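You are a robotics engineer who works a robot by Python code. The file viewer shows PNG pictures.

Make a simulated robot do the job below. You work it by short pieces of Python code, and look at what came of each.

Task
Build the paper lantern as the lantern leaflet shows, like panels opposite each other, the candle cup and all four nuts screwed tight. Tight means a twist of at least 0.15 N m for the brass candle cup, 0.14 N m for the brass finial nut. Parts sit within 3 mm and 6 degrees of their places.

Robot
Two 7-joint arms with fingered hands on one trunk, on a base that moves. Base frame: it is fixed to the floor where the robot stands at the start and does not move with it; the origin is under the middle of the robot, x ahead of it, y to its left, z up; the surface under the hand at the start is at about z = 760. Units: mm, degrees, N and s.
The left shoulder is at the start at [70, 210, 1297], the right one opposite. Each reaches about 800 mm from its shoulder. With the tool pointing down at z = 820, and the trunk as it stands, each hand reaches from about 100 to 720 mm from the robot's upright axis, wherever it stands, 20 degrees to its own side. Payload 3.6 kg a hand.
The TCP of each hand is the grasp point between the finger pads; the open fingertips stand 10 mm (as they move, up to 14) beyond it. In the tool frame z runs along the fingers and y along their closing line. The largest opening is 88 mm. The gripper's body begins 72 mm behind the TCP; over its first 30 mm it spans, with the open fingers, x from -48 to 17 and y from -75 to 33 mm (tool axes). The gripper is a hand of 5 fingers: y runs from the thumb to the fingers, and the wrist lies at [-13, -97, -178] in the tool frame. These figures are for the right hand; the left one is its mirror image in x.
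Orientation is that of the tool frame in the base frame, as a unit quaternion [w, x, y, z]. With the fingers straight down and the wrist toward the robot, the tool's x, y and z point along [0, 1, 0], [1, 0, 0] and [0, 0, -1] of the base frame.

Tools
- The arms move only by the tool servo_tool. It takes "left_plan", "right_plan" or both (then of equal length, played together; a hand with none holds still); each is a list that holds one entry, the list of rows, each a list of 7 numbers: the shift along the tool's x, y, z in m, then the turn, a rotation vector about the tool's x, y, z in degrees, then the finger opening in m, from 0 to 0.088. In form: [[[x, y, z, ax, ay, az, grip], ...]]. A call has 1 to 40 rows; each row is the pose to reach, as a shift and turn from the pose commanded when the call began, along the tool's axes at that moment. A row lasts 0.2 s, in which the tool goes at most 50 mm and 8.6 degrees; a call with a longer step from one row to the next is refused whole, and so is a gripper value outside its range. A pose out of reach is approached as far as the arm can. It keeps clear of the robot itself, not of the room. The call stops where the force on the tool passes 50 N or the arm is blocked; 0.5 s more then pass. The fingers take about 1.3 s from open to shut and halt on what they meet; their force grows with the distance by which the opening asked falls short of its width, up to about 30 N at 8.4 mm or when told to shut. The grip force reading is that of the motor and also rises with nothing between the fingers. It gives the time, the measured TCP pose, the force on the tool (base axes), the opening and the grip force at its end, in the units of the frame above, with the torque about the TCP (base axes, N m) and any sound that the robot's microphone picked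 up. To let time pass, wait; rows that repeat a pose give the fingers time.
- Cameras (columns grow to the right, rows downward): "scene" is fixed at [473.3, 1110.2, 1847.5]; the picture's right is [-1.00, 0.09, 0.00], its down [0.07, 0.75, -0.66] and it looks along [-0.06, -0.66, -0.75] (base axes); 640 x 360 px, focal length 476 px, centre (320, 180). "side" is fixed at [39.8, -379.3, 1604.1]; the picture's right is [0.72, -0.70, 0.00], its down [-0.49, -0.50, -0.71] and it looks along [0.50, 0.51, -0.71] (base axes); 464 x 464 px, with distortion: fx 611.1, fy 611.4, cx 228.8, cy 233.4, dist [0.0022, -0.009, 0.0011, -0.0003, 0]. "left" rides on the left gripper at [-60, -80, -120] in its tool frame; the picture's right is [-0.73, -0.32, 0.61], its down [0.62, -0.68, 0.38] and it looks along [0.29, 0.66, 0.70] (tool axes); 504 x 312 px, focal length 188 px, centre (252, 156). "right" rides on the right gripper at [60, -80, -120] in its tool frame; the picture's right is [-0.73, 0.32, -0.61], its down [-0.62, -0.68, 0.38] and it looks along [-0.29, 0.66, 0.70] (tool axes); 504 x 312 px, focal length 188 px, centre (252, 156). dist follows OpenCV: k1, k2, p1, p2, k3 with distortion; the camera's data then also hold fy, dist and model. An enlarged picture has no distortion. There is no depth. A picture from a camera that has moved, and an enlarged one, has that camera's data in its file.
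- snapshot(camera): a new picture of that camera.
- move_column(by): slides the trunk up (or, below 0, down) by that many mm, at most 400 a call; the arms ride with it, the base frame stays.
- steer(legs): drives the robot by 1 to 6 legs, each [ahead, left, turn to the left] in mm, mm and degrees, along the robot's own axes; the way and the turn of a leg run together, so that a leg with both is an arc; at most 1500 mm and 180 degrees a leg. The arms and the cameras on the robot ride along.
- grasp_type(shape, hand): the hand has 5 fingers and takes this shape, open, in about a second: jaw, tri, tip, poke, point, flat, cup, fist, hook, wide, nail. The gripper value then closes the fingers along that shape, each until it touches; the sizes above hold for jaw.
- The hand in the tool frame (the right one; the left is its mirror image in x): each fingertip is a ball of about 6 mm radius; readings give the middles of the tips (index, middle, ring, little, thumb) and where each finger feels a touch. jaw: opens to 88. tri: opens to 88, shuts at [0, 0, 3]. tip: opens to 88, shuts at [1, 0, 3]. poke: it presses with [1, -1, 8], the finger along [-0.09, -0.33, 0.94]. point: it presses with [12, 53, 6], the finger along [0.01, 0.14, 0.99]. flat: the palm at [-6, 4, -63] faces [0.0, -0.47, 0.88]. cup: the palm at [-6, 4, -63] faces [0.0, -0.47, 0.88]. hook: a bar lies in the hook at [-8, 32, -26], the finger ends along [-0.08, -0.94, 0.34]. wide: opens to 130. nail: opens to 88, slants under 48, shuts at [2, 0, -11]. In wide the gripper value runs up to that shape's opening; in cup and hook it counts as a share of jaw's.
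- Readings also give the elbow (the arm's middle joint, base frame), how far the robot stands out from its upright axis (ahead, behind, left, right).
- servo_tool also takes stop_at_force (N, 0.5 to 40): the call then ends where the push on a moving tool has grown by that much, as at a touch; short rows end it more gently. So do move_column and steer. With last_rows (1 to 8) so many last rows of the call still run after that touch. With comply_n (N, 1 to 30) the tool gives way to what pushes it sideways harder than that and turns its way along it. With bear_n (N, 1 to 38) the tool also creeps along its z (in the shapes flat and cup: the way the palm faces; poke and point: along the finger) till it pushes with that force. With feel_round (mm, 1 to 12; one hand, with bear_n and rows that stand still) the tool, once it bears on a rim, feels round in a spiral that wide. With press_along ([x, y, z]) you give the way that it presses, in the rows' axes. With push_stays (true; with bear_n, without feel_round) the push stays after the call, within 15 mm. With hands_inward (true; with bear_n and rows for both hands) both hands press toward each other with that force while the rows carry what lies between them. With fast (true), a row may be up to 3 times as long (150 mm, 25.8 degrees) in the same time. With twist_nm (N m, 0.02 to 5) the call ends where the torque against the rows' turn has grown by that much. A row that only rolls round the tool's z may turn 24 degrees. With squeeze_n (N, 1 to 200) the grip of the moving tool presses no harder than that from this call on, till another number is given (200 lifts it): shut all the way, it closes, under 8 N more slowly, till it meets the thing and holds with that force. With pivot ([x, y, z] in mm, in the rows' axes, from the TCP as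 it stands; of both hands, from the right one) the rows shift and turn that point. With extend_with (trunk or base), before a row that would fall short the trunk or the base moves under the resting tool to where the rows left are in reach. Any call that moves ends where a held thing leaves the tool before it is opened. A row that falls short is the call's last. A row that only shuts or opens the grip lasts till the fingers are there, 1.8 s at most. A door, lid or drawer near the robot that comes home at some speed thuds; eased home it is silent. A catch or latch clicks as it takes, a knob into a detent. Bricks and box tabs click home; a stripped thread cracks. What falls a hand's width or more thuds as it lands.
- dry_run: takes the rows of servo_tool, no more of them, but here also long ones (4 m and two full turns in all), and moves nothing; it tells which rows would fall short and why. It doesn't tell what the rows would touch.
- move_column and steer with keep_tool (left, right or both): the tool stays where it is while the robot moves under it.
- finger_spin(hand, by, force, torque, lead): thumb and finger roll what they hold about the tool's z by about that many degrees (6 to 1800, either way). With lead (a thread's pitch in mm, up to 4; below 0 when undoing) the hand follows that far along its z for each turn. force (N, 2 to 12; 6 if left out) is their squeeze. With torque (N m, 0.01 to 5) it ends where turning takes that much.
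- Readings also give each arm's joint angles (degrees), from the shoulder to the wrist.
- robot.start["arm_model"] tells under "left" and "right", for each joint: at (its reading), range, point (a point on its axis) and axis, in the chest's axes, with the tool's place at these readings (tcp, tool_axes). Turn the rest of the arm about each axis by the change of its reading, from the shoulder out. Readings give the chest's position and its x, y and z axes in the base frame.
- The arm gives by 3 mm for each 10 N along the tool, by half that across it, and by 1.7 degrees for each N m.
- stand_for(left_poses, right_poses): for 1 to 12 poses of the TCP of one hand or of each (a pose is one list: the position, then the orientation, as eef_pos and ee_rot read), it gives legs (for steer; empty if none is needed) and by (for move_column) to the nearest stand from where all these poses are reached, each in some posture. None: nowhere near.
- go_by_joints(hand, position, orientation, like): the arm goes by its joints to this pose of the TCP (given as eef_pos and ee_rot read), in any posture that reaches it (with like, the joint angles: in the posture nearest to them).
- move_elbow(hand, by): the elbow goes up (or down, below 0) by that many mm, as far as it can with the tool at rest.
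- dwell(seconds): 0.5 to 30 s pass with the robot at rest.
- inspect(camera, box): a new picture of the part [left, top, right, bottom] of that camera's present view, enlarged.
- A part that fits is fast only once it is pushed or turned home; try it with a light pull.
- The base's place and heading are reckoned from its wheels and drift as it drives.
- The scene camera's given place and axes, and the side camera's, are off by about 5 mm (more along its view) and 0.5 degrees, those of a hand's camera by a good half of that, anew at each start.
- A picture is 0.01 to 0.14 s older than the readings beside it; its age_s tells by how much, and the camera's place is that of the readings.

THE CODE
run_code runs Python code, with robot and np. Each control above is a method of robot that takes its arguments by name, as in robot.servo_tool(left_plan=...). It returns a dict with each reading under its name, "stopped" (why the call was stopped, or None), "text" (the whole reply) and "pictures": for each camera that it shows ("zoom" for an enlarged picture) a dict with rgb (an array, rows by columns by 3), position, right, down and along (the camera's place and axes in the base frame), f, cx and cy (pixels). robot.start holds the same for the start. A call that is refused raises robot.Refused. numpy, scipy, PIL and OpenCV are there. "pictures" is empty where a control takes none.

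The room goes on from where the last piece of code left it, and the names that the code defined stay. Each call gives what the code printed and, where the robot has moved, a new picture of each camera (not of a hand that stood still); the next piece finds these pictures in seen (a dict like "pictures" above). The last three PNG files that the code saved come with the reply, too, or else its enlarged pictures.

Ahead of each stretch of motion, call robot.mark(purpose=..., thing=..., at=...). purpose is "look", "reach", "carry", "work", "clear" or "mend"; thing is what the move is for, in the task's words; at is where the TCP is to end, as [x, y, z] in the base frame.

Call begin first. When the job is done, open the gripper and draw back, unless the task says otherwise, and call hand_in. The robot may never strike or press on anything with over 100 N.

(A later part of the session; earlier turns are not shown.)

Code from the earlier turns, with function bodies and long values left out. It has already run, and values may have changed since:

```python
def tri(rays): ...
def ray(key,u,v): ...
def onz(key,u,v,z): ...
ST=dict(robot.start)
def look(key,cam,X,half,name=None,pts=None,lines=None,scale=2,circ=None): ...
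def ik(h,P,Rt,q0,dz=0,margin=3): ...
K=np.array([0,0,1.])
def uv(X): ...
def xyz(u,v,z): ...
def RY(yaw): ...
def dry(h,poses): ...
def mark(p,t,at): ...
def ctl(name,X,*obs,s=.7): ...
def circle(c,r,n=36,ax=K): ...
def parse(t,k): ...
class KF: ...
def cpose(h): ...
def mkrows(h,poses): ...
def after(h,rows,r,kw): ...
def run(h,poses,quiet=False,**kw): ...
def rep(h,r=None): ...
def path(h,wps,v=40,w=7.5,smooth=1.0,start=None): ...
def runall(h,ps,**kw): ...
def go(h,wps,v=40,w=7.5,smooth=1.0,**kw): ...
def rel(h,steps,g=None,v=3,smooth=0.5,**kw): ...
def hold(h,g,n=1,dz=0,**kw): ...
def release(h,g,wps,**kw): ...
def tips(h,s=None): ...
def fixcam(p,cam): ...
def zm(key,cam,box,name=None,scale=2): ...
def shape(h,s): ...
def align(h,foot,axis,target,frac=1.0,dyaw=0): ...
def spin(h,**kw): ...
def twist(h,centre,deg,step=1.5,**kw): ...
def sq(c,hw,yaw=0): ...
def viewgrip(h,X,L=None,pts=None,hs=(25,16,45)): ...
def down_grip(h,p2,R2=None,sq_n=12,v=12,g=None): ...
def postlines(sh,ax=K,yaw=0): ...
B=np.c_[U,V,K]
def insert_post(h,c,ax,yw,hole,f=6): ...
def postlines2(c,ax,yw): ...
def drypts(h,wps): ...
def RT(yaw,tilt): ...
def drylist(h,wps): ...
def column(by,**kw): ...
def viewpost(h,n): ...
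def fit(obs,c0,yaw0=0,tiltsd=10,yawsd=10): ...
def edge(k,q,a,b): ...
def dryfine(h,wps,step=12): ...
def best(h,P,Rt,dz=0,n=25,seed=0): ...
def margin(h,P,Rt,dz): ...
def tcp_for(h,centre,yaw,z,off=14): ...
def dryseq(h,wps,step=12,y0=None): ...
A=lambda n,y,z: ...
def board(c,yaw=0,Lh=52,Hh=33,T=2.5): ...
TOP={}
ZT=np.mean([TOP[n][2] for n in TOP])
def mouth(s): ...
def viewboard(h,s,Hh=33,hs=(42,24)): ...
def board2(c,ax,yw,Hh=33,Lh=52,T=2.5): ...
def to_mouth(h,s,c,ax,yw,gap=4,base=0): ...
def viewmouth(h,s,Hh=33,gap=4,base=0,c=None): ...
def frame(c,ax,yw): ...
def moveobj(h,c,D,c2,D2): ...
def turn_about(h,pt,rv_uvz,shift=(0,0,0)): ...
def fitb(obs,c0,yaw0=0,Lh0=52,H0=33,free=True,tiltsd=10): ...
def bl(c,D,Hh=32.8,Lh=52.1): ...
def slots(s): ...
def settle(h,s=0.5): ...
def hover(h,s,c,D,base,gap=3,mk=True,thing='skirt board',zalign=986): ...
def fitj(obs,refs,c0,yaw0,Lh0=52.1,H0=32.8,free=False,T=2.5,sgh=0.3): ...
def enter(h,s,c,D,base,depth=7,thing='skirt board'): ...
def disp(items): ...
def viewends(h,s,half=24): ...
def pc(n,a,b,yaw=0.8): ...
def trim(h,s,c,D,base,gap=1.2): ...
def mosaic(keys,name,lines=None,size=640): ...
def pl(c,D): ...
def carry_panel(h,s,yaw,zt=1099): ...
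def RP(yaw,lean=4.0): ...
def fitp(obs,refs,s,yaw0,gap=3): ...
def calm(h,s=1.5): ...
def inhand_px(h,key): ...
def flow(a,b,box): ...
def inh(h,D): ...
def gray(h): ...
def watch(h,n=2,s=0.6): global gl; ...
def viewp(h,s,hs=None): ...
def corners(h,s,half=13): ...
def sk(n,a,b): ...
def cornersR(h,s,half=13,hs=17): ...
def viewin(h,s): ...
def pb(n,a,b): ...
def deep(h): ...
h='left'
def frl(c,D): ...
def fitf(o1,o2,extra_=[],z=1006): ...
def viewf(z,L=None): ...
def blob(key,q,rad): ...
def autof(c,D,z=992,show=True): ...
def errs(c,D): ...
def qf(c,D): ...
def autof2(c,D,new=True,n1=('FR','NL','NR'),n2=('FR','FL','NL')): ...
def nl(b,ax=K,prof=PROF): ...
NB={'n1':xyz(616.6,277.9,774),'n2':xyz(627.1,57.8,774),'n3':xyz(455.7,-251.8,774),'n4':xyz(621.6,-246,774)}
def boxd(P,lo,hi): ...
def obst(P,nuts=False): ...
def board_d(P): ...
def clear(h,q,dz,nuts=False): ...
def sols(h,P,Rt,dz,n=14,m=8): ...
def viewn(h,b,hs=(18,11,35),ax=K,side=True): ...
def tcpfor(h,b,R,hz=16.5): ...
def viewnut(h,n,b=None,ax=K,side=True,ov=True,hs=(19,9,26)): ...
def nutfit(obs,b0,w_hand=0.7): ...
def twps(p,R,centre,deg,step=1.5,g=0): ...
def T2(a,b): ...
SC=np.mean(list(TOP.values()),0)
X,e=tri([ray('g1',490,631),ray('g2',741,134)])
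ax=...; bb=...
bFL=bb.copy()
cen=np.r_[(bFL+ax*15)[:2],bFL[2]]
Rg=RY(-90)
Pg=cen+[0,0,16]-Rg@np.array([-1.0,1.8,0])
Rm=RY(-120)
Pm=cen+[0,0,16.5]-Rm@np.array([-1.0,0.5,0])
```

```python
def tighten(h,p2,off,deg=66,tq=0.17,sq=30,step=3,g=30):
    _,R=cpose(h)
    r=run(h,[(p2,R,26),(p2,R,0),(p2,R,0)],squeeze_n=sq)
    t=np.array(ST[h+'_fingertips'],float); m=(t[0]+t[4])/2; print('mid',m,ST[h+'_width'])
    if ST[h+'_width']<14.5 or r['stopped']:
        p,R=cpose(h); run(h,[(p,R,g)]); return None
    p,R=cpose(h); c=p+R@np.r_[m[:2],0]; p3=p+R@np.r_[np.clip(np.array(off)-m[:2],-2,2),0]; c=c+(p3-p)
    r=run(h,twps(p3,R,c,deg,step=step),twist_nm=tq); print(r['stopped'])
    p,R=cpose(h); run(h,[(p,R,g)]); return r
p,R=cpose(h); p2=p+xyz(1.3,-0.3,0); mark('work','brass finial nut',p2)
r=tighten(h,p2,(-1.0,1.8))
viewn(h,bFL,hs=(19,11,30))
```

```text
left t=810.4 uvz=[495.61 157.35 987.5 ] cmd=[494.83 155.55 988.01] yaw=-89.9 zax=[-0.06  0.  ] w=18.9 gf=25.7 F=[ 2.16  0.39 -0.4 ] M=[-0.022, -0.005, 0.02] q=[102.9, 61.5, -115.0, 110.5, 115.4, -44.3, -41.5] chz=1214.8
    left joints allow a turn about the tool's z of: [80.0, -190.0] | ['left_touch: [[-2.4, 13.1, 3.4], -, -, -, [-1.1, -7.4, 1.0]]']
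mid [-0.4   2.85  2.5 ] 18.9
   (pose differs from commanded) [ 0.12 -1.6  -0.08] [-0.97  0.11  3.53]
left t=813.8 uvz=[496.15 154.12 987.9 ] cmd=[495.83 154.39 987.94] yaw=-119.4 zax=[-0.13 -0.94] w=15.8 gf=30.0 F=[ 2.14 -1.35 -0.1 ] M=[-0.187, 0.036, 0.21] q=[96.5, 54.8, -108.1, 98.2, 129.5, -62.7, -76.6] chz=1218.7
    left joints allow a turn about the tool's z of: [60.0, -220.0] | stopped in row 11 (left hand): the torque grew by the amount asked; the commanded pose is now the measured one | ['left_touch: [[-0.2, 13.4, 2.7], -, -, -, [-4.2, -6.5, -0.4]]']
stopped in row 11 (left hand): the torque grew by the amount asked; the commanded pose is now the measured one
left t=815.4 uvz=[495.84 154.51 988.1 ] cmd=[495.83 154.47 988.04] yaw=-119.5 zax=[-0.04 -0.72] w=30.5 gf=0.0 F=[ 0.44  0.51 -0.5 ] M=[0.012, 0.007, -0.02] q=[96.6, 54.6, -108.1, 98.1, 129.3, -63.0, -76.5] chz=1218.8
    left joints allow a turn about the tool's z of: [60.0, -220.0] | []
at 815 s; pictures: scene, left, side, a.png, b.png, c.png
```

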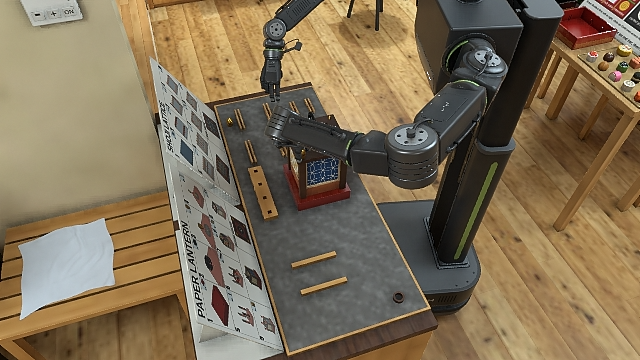

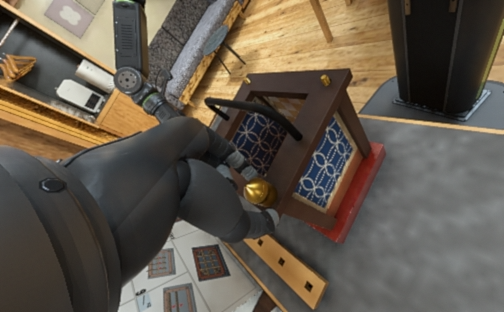

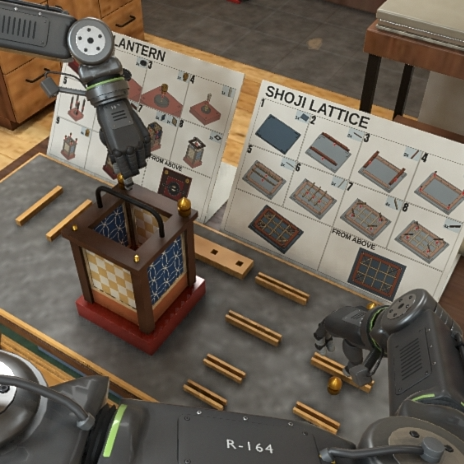

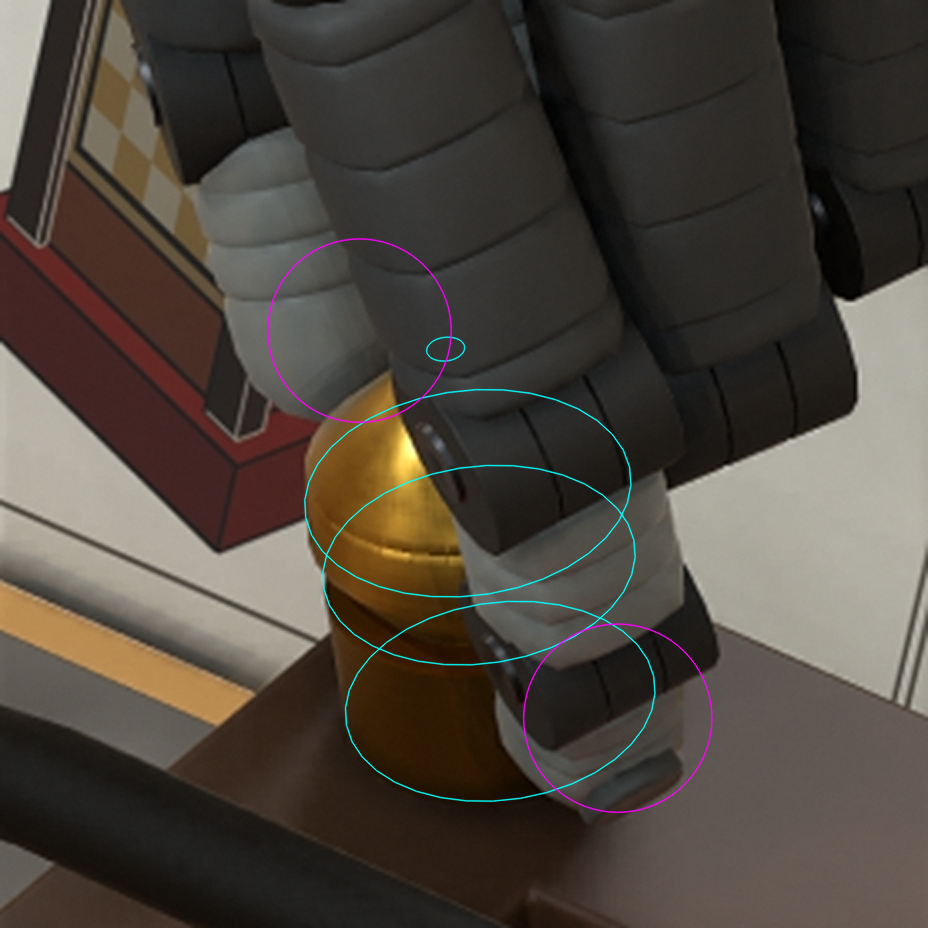

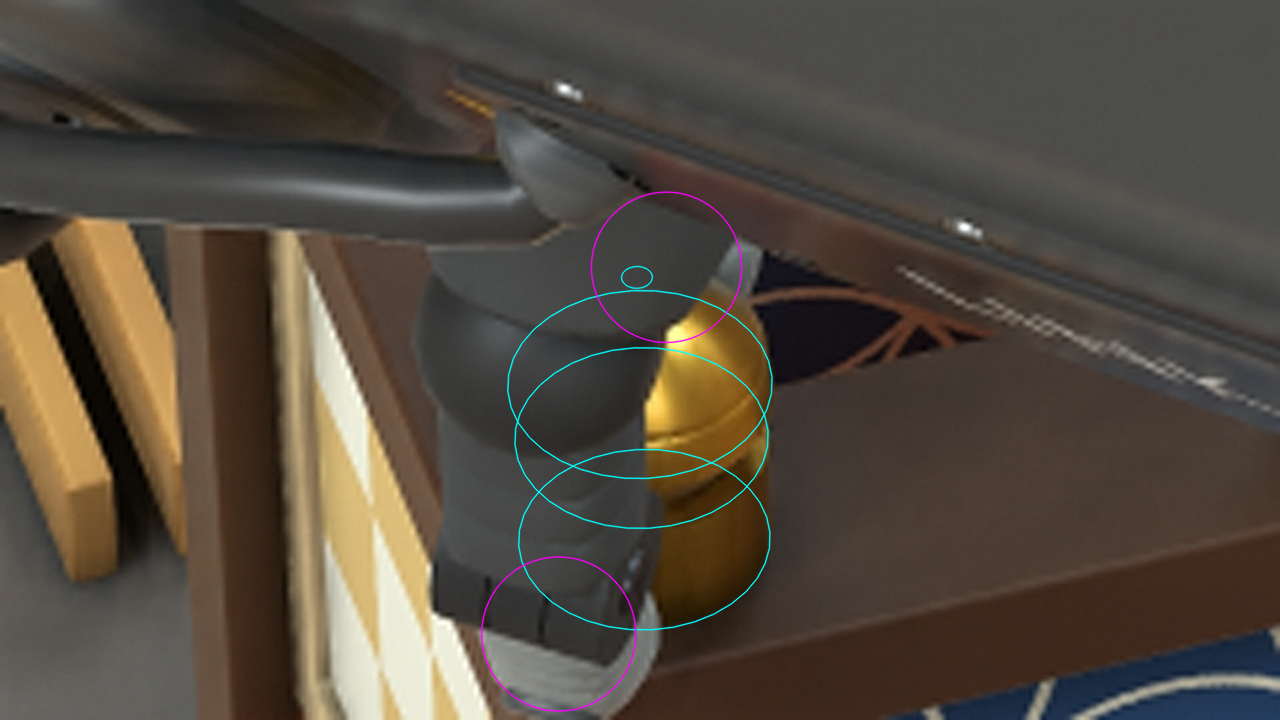

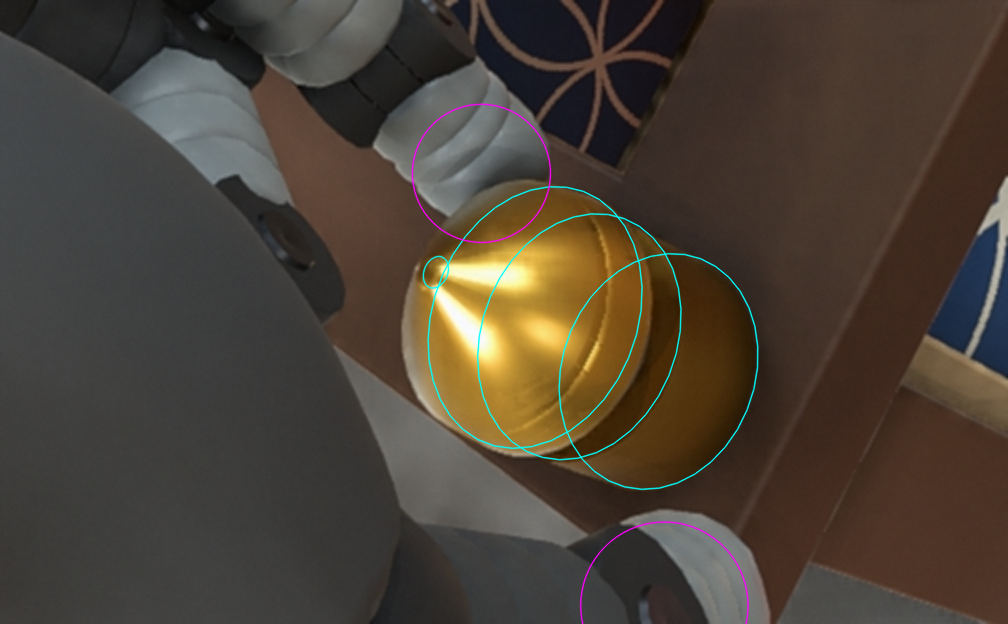

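```python
p,R=cpose(h)
PK=xyz(360,420,950)
wp=[(p+[0,0,48],R,34,20),(xyz(470,270,1045),RY(-75),40),(PK,RY(-20),45)]
pa=path(h,wp,v=42,w=7.5); dry(h,pa)
q=ST[h+'_joint angles']
for P_,R_,g in pa[::3]+[pa[-1]]:
    q,e=ik(h,P_,R_,q); print(uv(P_).round(),q.round(),round(e,4),clear(h,q,0))
```

```text
dry 18 : every row is in reach | left fingertips at the last pose, as now bent (base frame): [[269.0, 493.0, 947.0], [246.0, 502.0, 991.0], [246.0, 516.0, 999.0], [245.0, 527.0, 1005.0], [227.0, 498.0, 949.0]]
[496. 154. 993.] [  97.   54. -108.   97.  130.  -64.  -77.] 0.0002 ({'upper': (274, 431), 'fore': (156, 246), 'wrist': (68, 240), 'cam': (116, 303), 'little': (64, 253), 'index': (26, 284)}, array([ 371.,  454., 1234.]))
[ 493.  166. 1035.] [ 102.   58. -107.  101.  130.  -65.  -70.] 0.0001 ({'upper': (283, 452), 'fore': (189, 276), 'wrist': (99, 265), 'cam': (149, 334), 'little': (103, 275), 'index': (50, 306)}, array([ 357.,  471., 1250.]))
[ 481.  222. 1041.] [ 108.   74. -111.  112.  122.  -58.  -51.] 0.0 ({'upper': (294, 502), 'fore': (212, 319), 'wrist': (118, 287), 'cam': (177, 378), 'little': (113, 281), 'index': (60, 309)}, array([ 296.,  528., 1244.]))
[ 462.  280. 1037.] [ 113.   90. -114.  123.  107.  -56.  -30.] 0.0 ({'upper': (295, 553), 'fore': (241, 366), 'wrist': (149, 312), 'cam': (202, 416), 'little': (144, 292), 'index': (92, 311)}, array([ 221.,  567., 1218.]))
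[ 419.  340. 1001.] [ 111.  111. -115.  134.   89.  -55.  -13.] 0.0 ({'upper': (295, 620), 'fore': (261, 414), 'wrist': (181, 341), 'cam': (214, 447), 'little': (185, 312), 'index': (136, 319)}, array([ 120.,  581., 1178.]))
[375. 400. 963.] [ 106.  129. -117.  139.   73.  -51.   -1.] 0.0009 ({'upper': (295, 640), 'fore': (282, 456), 'wrist': (223, 370), 'cam': (224, 467), 'little': (246, 338), 'index': (196, 328)}, array([  22.,  561., 1158.]))
[360. 420. 950.] [ 105.  135. -119.  140.   68.  -50.    3.] 0.0 ({'upper': (295, 640), 'fore': (289, 467), 'wrist': (236, 378), 'cam': (230, 470), 'little': (268, 347), 'index': (219, 332)}, array([  -6.,  549., 1154.]))
at 815 s; pictures: scene, side
```

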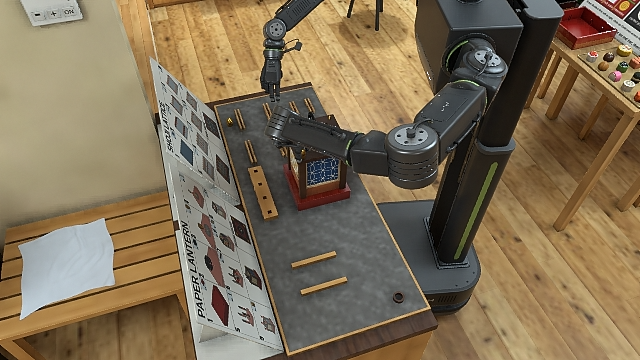

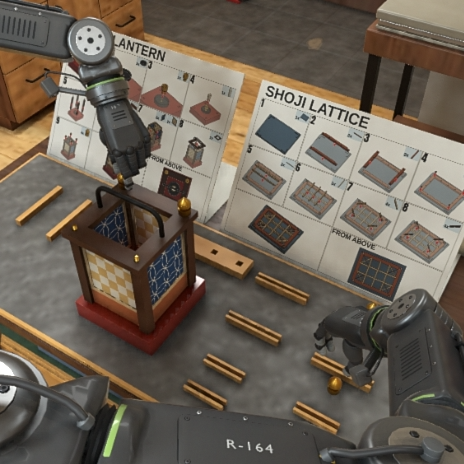

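```python
PK=xyz(420,440,945)
mark('clear','brass finial nut',PK)
go(h,[(p+[0,0,48],R,34,20),(xyz(480,270,1045),RY(-75),40),(PK,RY(-20),45)],v=42,w=7.5)
h='right'
mark('reach','brass finial nut',NB['n3']+[0,0,16.5] if 'n3' in NB else cpose(h)[0])
print(NB)
look('g1','side',xyz(431,96,975),70,'a.png'); look('g2','scene',xyz(431,96,975),32,'b.png')
```

```text
left t=820.1 uvz=[420.14 442.22 946.5 ] cmd=[420.13 441.14 945.98] yaw=-20.0 zax=[0.04 0.08] w=43.0 gf=0.1 F=[-0.8   0.92 -0.2 ] M=[0.002, 0.01, -0.02] q=[104.6, 122.2, -118.1, 128.5, 71.4, -45.6, 4.3] chz=1218.7
    left joints allow a turn about the tool's z of: [90.0, -60.0] | []
{'n1': array([532.51, 419.24, 774.  ]), 'n2': array([595.31, 206.97, 774.  ]), 'n3': array([ 503.91, -135.51,  774.  ]), 'n4': array([662.49, -89.47, 774.  ])}
at 820 s; pictures: scene, left, side, a.png, b.png
```

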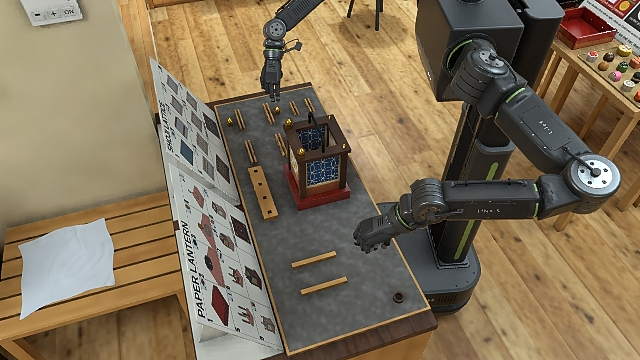

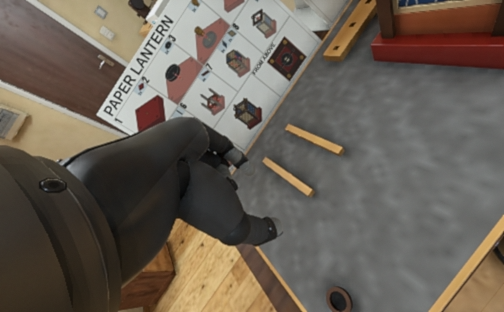

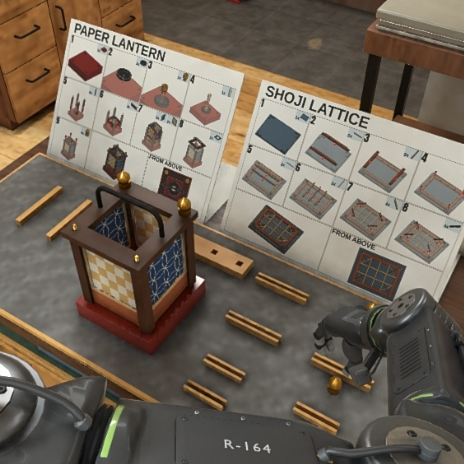

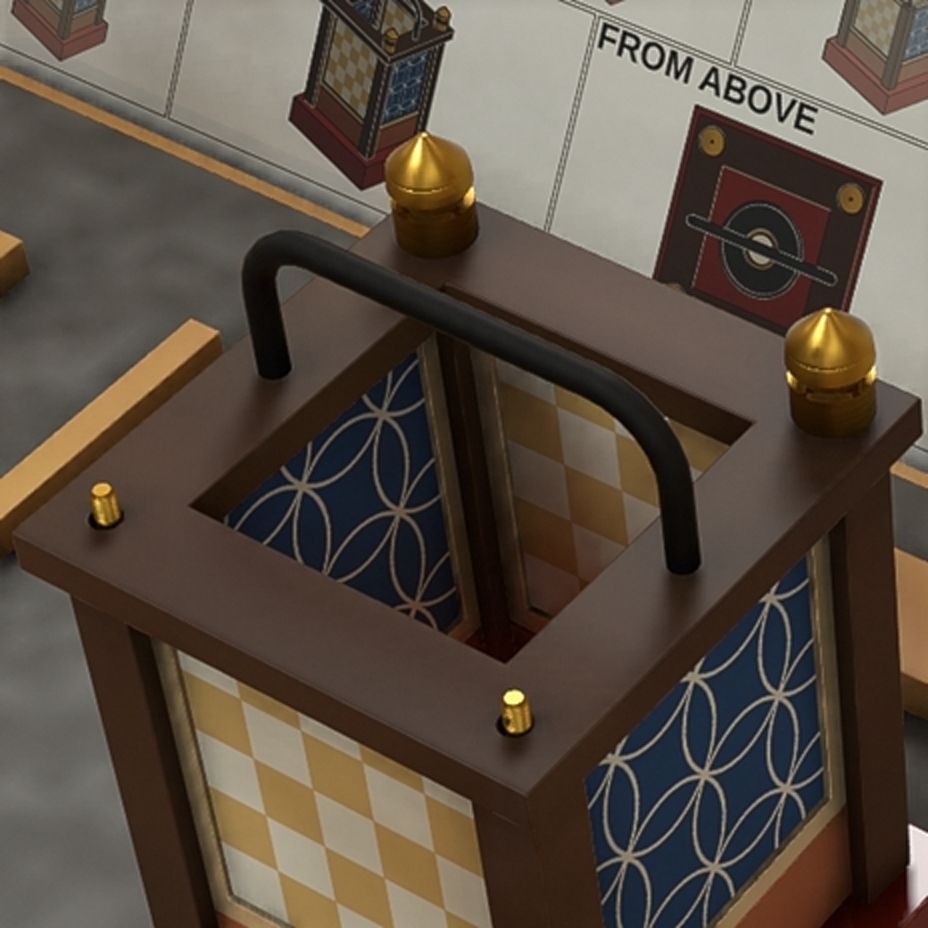

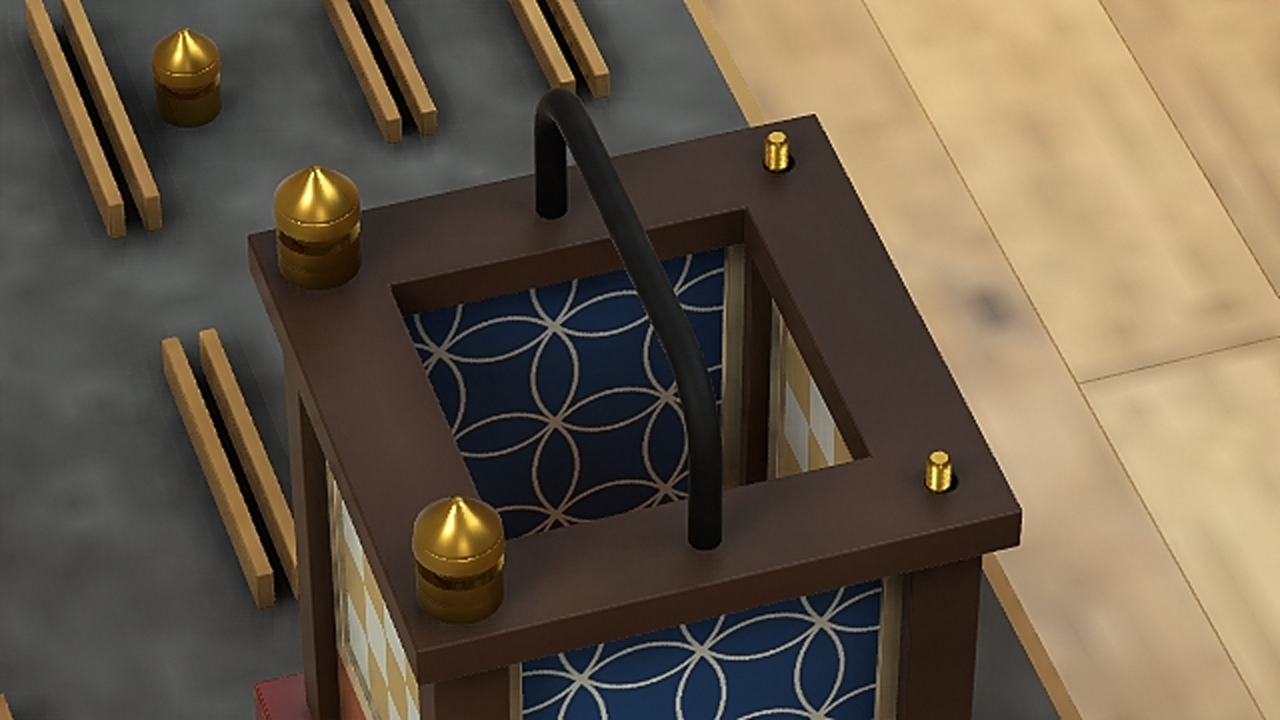

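```python
for n,a,b in[('NL',(103,488),(939,457)),('NR',(513,697),(777,137)),('FL',(424,134),(458,498)),('FR',(827,310),(316,168))]:
    X,e=tri([ray('g1',*a),ray('g2',*b)]); print(n,uv(X),e)
    TOP[n]=np.r_[X[:2],ZT]
SC=np.mean([TOP[n] for n in TOP],0) if np.ndim(SC) and len(SC)==3 else SC
print(SC)
look('f1','side',NB['n3']+[0,0,15],22,'a.png',lines=nl(NB['n3'],K)); look('f2','scene',NB['n3']+[0,0,15],10,'b.png',lines=nl(NB['n3'],K)); look('f3',h,NB['n3']+[0,0,15],50,'c.png',lines=nl(NB['n3'],K))
```

```text
NL [378.12 154.19 981.1 ] [0.06, 0.06]
NR [376.22  38.21 981.18] [0.19, 0.19]
FL [ 492.98  153.11 1002.56] [0.1, 0.1]
FR [ 492.02   37.6  1002.53] [0.05, 0.05]
[399.1  197.43 980.75]
at 820 s; pictures: a.png, b.png, c.png
```

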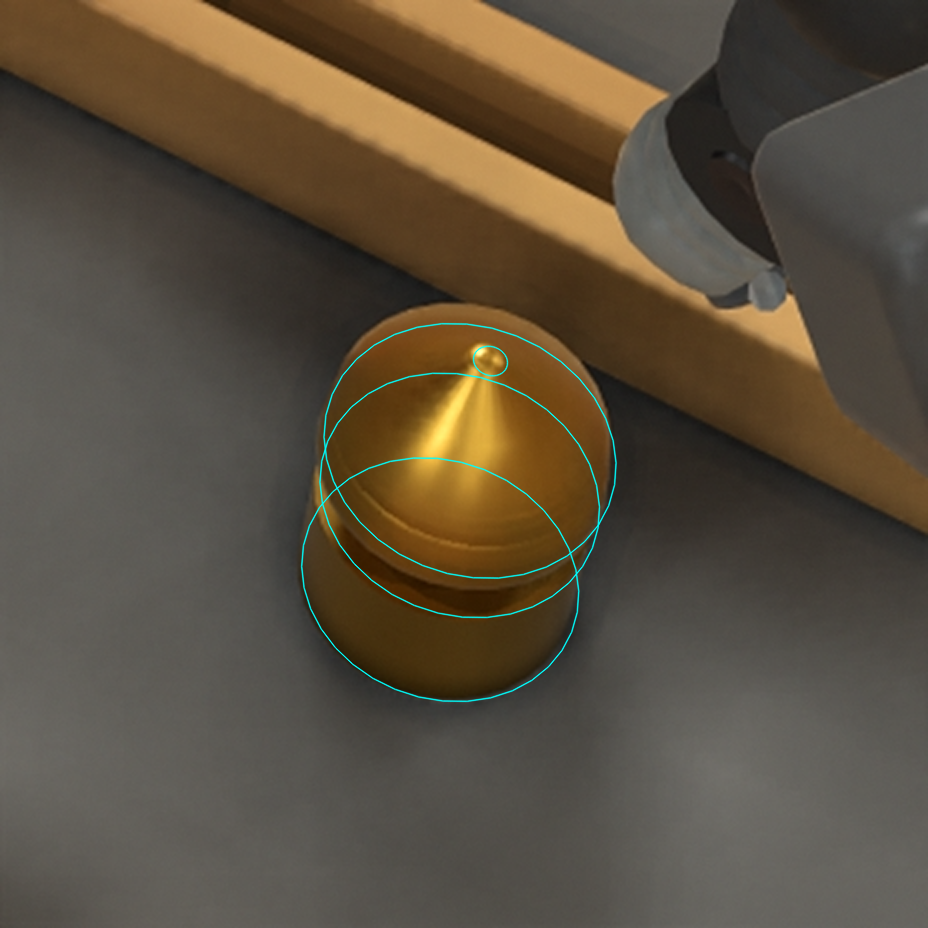

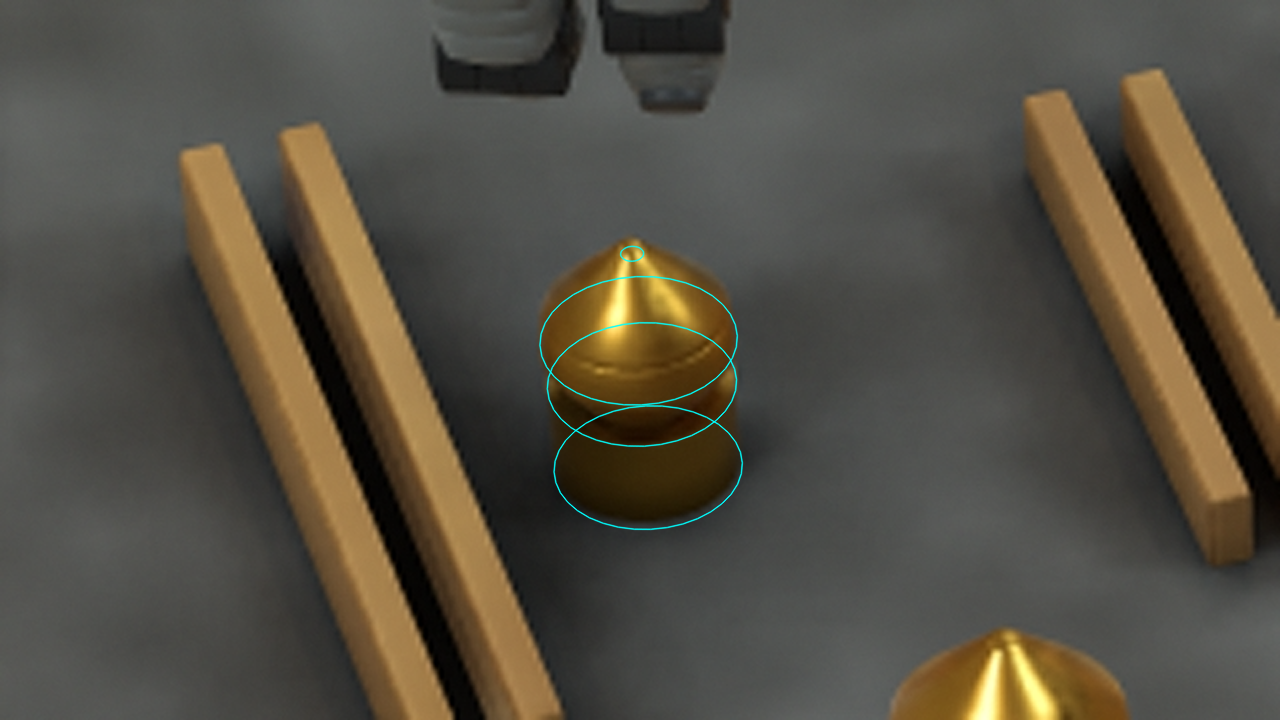

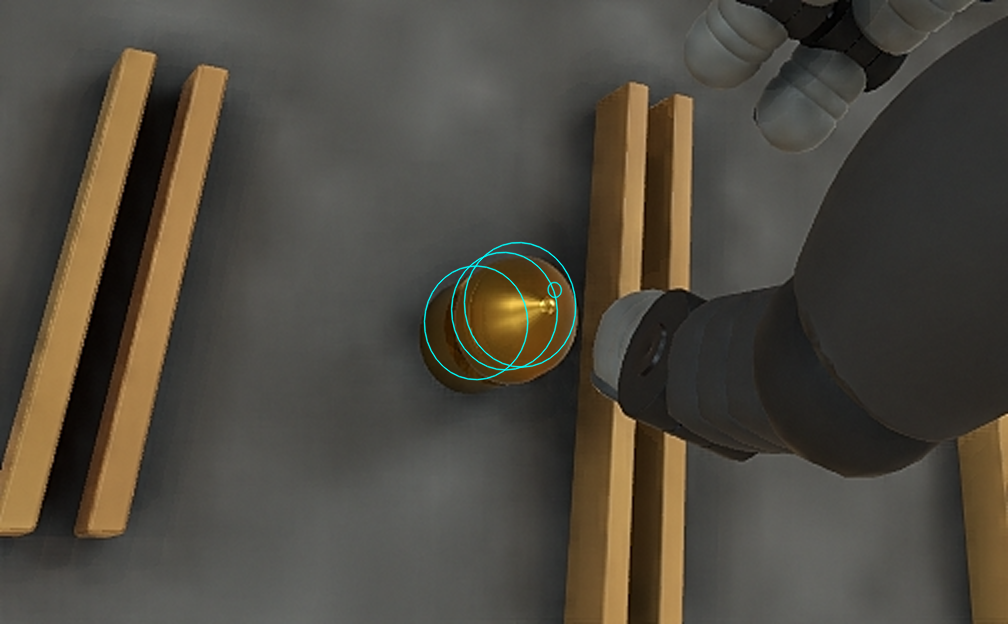

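```python
b3,ax=nutfit([('f1',(486,357),'tip'),('f1',(455,699),'rim'),('f2',(632,243),'tip'),('f2',(645,521),'rim')],NB['n3'])
NB['n3']=np.r_[b3[:2],774]
def obst(P,nuts=False):
    P=np.atleast_2d(P)@B
    return np.minimum(boxd(P,(361,23,774),(508,170,1003 if nuts else 982)),boxd(P,(430,38,972),(440,156,1021)))
for y in (65,75,90):
    R=RY(y); Pg=tcpfor(h,NB['n3'],R); print(y,margin(h,Pg,R,0),uv(Pg+R@[1,28,3]).round(),uv(Pg+R@[0,-28,3]).round())
for n in('NR','NL'):
  q=ST[h+'_joint angles']
  for y in (110,90,70,50,30,10,-10):
    R=RY(y); P=tcpfor(h,np.r_[TOP[n][:2],972.6],R); q,e=ik(h,P,R,q); print(n,y,q.round(),round(e,3),margin(h,P,R,0),clear(h,q,0,True))
```

```text
nut [ 455.3  -251.85  775.24] lean [ 1.9  -1.32] sd [1.28 0.79 0.26 2.08 2.07] res [0.3 0.  0.3 0. ]
65 15 [ 467. -226.  788.] [ 444. -278.  788.]
75 15 [ 463. -225.  788.] [ 449. -279.  788.]
90 15 [ 455. -224.  788.] [ 456. -280.  788.]
NR 110 [  90.   24. -100.  103.  119.  -56.  -56.] 0.0 15 ({'upper': (326, 504), 'fore': (120, 359), 'wrist': (33, 344), 'cam': (109, 418), 'little': (25, 349), 'index': (9, 380)}, array([ 276., -297., 1216.]))
NR 90 [  96.   28. -106.  112.  108.  -42.  -30.] 0.0 15 ({'upper': (344, 526), 'fore': (130, 387), 'wrist': (39, 352), 'cam': (107, 445), 'little': (21, 342), 'index': (9, 370)}, array([ 264., -313., 1239.]))
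NR 70 [ 105.   27. -116.  120.   86.  -30.   10.] 0.0 15 ({'upper': (356, 551), 'fore': (133, 416), 'wrist': (43, 361), 'cam': (107, 465), 'little': (20, 340), 'index': (9, 359)}, array([ 260., -310., 1281.]))
NR 50 [ 105.   26. -115.  126.   59.  -39.   52.] 0.0 15 ({'upper': (355, 549), 'fore': (131, 443), 'wrist': (43, 371), 'cam': (109, 477), 'little': (23, 342), 'index': (9, 349)}, array([ 262., -307., 1280.]))
NR 30 [ 101.   24. -111.  130.   49.  -57.   78.] 0.0 6 ({'upper': (344, 531), 'fore': (131, 465), 'wrist': (42, 380), 'cam': (110, 479), 'little': (32, 348), 'index': (9, 341)}, array([ 272., -298., 1262.]))
NR 10 [  98.   19. -108.  130.   47.  -75.   98.] 0.0 6 ({'upper': (325, 512), 'fore': (132, 478), 'wrist': (42, 387), 'cam': (104, 471), 'little': (40, 357), 'index': (9, 335)}, array([ 289., -272., 1252.]))
NR -10 [ 111.    6. -117.  127.   58.  -77.  125.] 0.0 15 ({'upper': (327, 536), 'fore': (134, 483), 'wrist': (43, 391), 'cam': (94, 453), 'little': (42, 369), 'index': (6, 333)}, array([ 298., -209., 1316.]))
NL 110 [ 90.   5. -99.  92. 116. -52. -47.] 0.0 15 ({'upper': (256, 469), 'fore': (96, 357), 'wrist': (29, 342), 'cam': (82, 416), 'little': (32, 347), 'index': (14, 378)}, array([ 317., -200., 1215.]))
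NL 90 [  98.    6. -107.  102.  105.  -36.  -17.] 0.0 15 ({'upper': (288, 492), 'fore': (101, 385), 'wrist': (33, 350), 'cam': (89, 443), 'little': (23, 341), 'index': (17, 368)}, array([ 312., -211., 1253.]))
NL 70 [ 111.    2. -119.  109.   82.  -23.   32.] 0.001 15 ({'upper': (318, 533), 'fore': (113, 414), 'wrist': (39, 360), 'cam': (100, 464), 'little': (20, 338), 'index': (17, 357)}, array([ 303., -186., 1318.]))
NL 50 [ 109.    2. -115.  114.   58.  -39.   69.] 0.0 15 ({'upper': (310, 524), 'fore': (118, 441), 'wrist': (41, 369), 'cam': (108, 476), 'little': (20, 340), 'index': (14, 347)}, array([ 307., -185., 1307.]))
NL 30 [ 106.   -1. -112.  116.   54.  -57.   91.] 0.0 15 ({'upper': (294, 512), 'fore': (125, 463), 'wrist': (41, 378), 'cam': (109, 477), 'little': (23, 346), 'index': (10, 339)}, array([ 313., -170., 1294.]))
NL 10 [ 105.   -6. -109.  114.   56.  -72.  108.] 0.0 6 ({'upper': (275, 505), 'fore': (131, 477), 'wrist': (42, 385), 'cam': (106, 469), 'little': (30, 356), 'index': (9, 333)}, array([ 317., -141., 1287.]))
NL -10 [ 111.  -15. -111.  109.   68.  -78.  126.] 0.0 6 ({'upper': (279, 525), 'fore': (133, 481), 'wrist': (42, 390), 'cam': (106, 451), 'little': (36, 367), 'index': (5, 331)}, array([ 309.,  -95., 1312.]))
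at 820 s; pictures: none, as the robot has not moved
```

```python
X,e=tri([ray('f1',486,357),ray('f2',632,243)]); print(uv(X),e); NB['n3']=np.r_[X[:2],774]
Rg=RY(75); Pg=tcpfor(h,NB['n3'],Rg)
mark('reach','brass finial nut',Pg)
shape(h,'tip')
go(h,[(Pg+[0,0,25],Rg,32)],v=14)
viewn(h,NB['n3'],hs=(26,12,38))
```

```text
[ 456.27 -252.52  804.54] [0.32, 0.32]
right tip 82.8 [[-0.9, 49.0, 1.3], [-7.2, -3.0, -38.0], [-21.1, -5.9, -46.1], [-29.1, -7.2, -52.5], [0.4, -49.1, 2.7]]
right t=823.0 uvz=[ 458.17 -253.28  814.7 ] cmd=[ 457.52 -252.91  815.24] yaw=75.0 zax=[-0.02  0.08] w=32.3 gf=0.2 F=[-0.12 -0.07  1.  ] M=[-0.003, 0.032, 0.0] q=[68.4, 45.0, -97.5, 68.0, 126.3, -53.1, -86.5] chz=1218.7
    right joints allow a turn about the tool's z of: [30.0, -40.0] | []
at 823 s; pictures: scene, right, side, a.png, b.png, c.png
```

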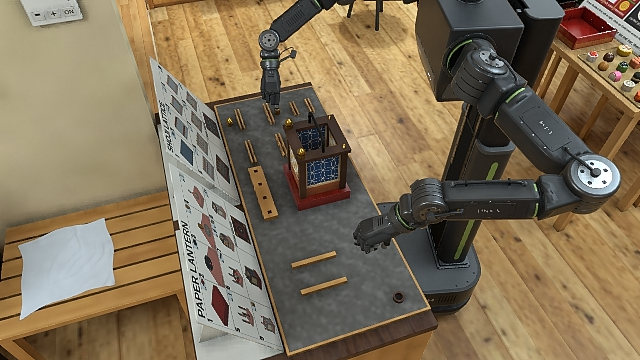

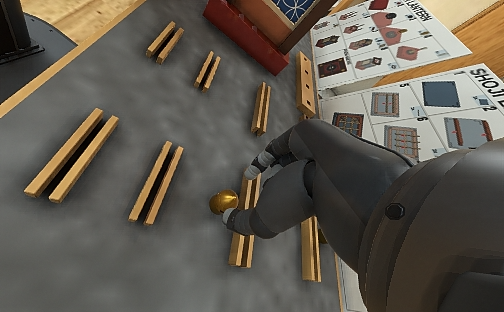

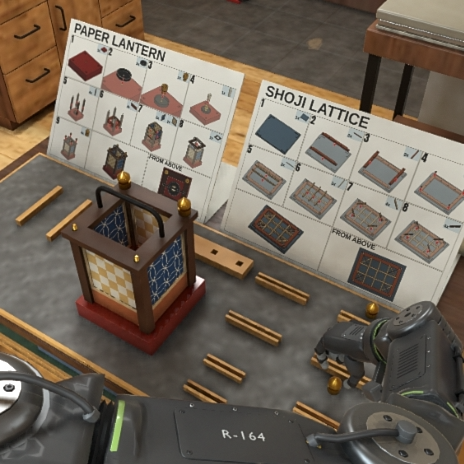

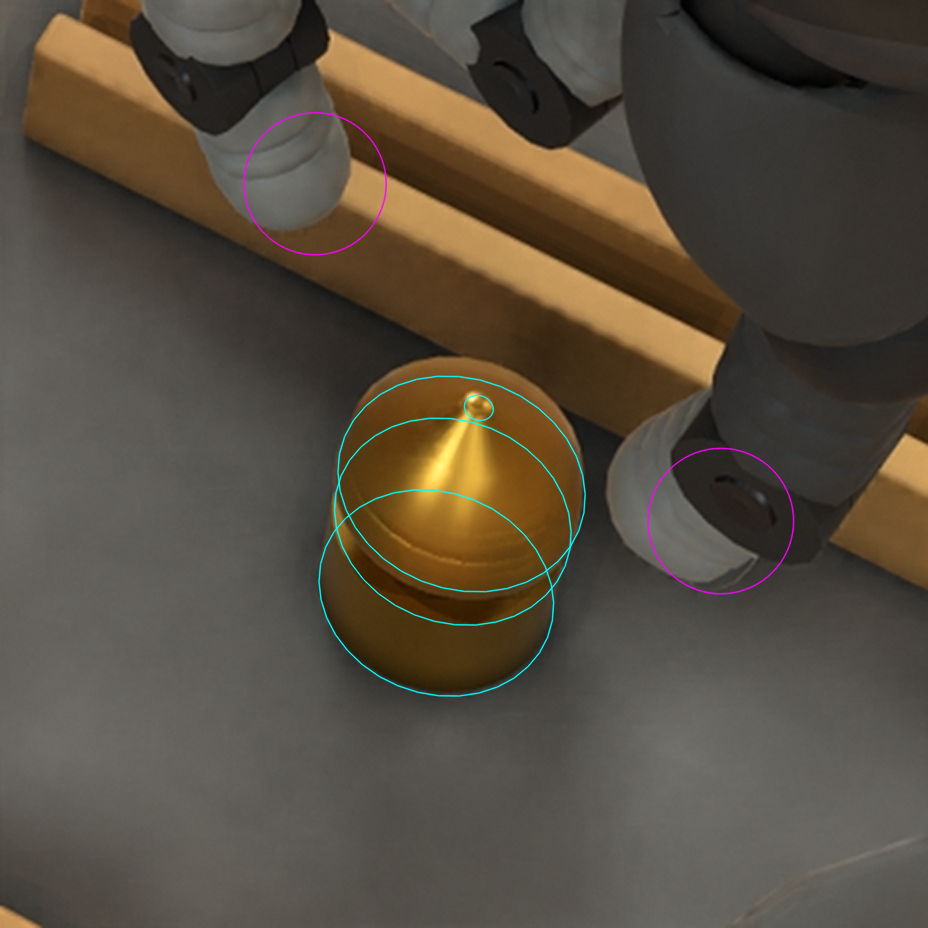

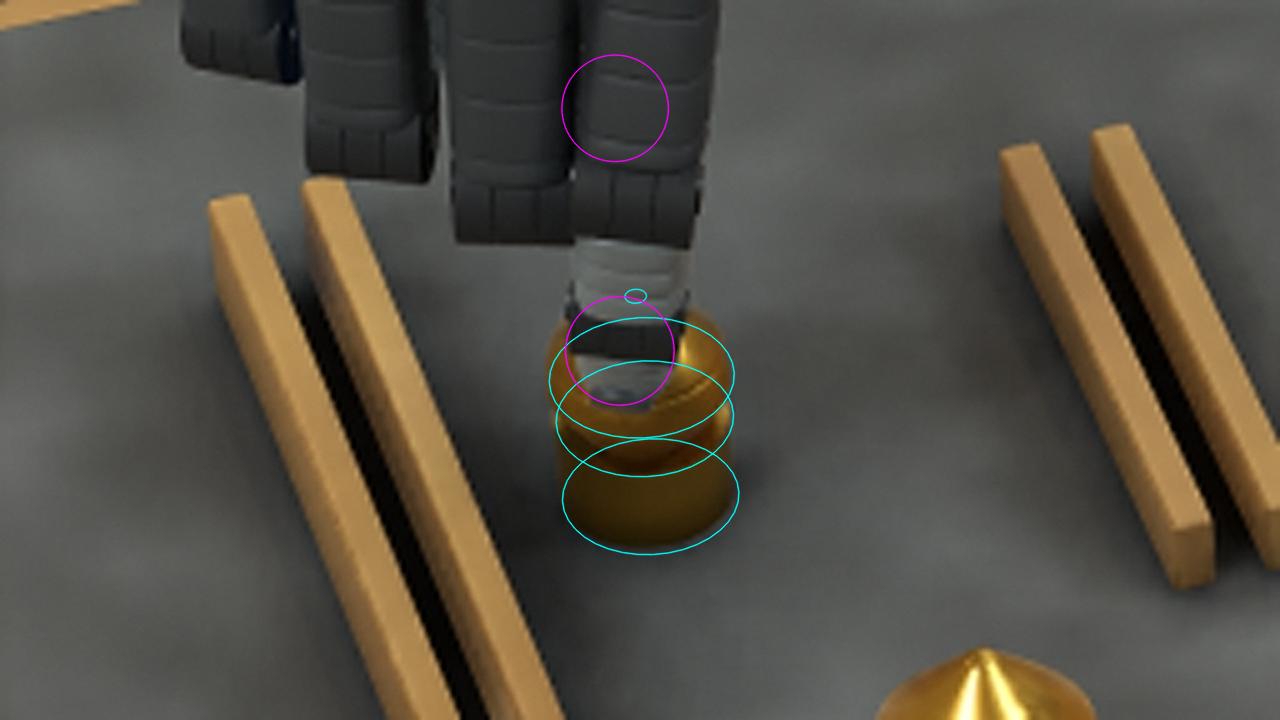

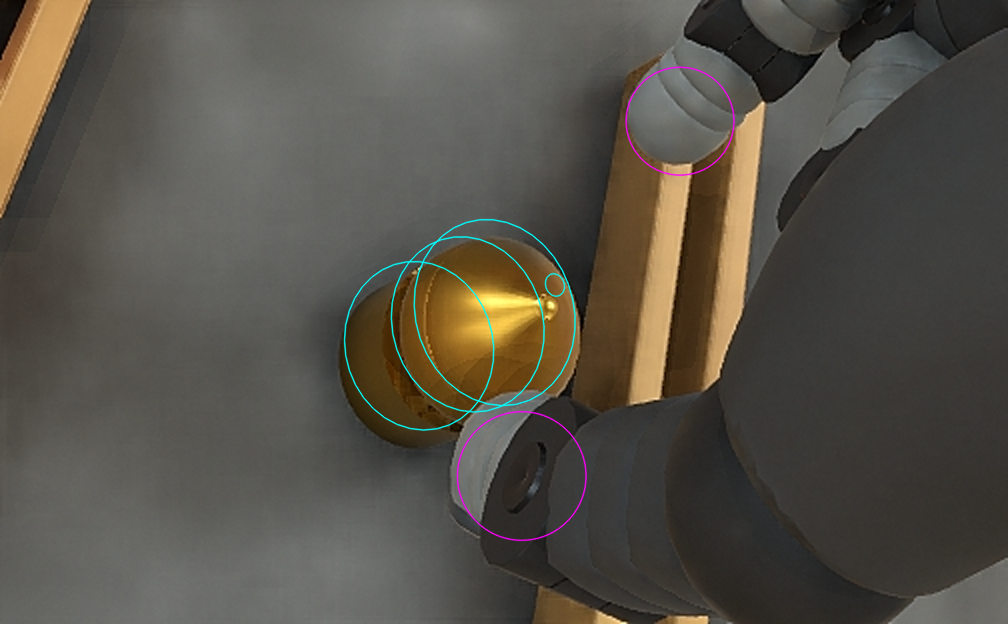

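```python
p,R=cpose(h); Pg=np.r_[(p+xyz(-0.7,-2.3,0))[:2],790.5]
mark('reach','brass finial nut',Pg)
pa=path(h,[(Pg+[0,0,12],R,30,8),(Pg,R,28,6)],smooth=0.5)+[(Pg,R,0),(Pg,R,0)]
r=run(h,pa,squeeze_n=6); print(ST[h+'_fingertips'])
viewn(h,NB['n3'],hs=(26,12,32))
```

```text
right t=826.1 uvz=[ 455.7  -254.94  790.4 ] cmd=[ 456.52 -255.1   790.47] yaw=74.9 zax=[-0.05  0.14] w=14.5 gf=6.1 F=[-0.49  0.12  0.2 ] M=[0.019, -0.005, 0.01] q=[64.9, 43.0, -96.2, 63.7, 126.7, -52.7, -89.9] chz=1218.7
    right joints allow a turn about the tool's z of: [40.0, -40.0] | ['right_touch: [[0.2, 9.1, 1.8], -, -, -, [0.9, -11.4, 0.5]]']
[[-0.1, 12.3, 2.9], [-6.4, -3.5, -45.9], [-21.3, -6.0, -51.0], [-30.2, -7.2, -57.5], [0.4, -15.1, 2.0]]
at 826 s; pictures: scene, right, side, a.png, b.png, c.png
```

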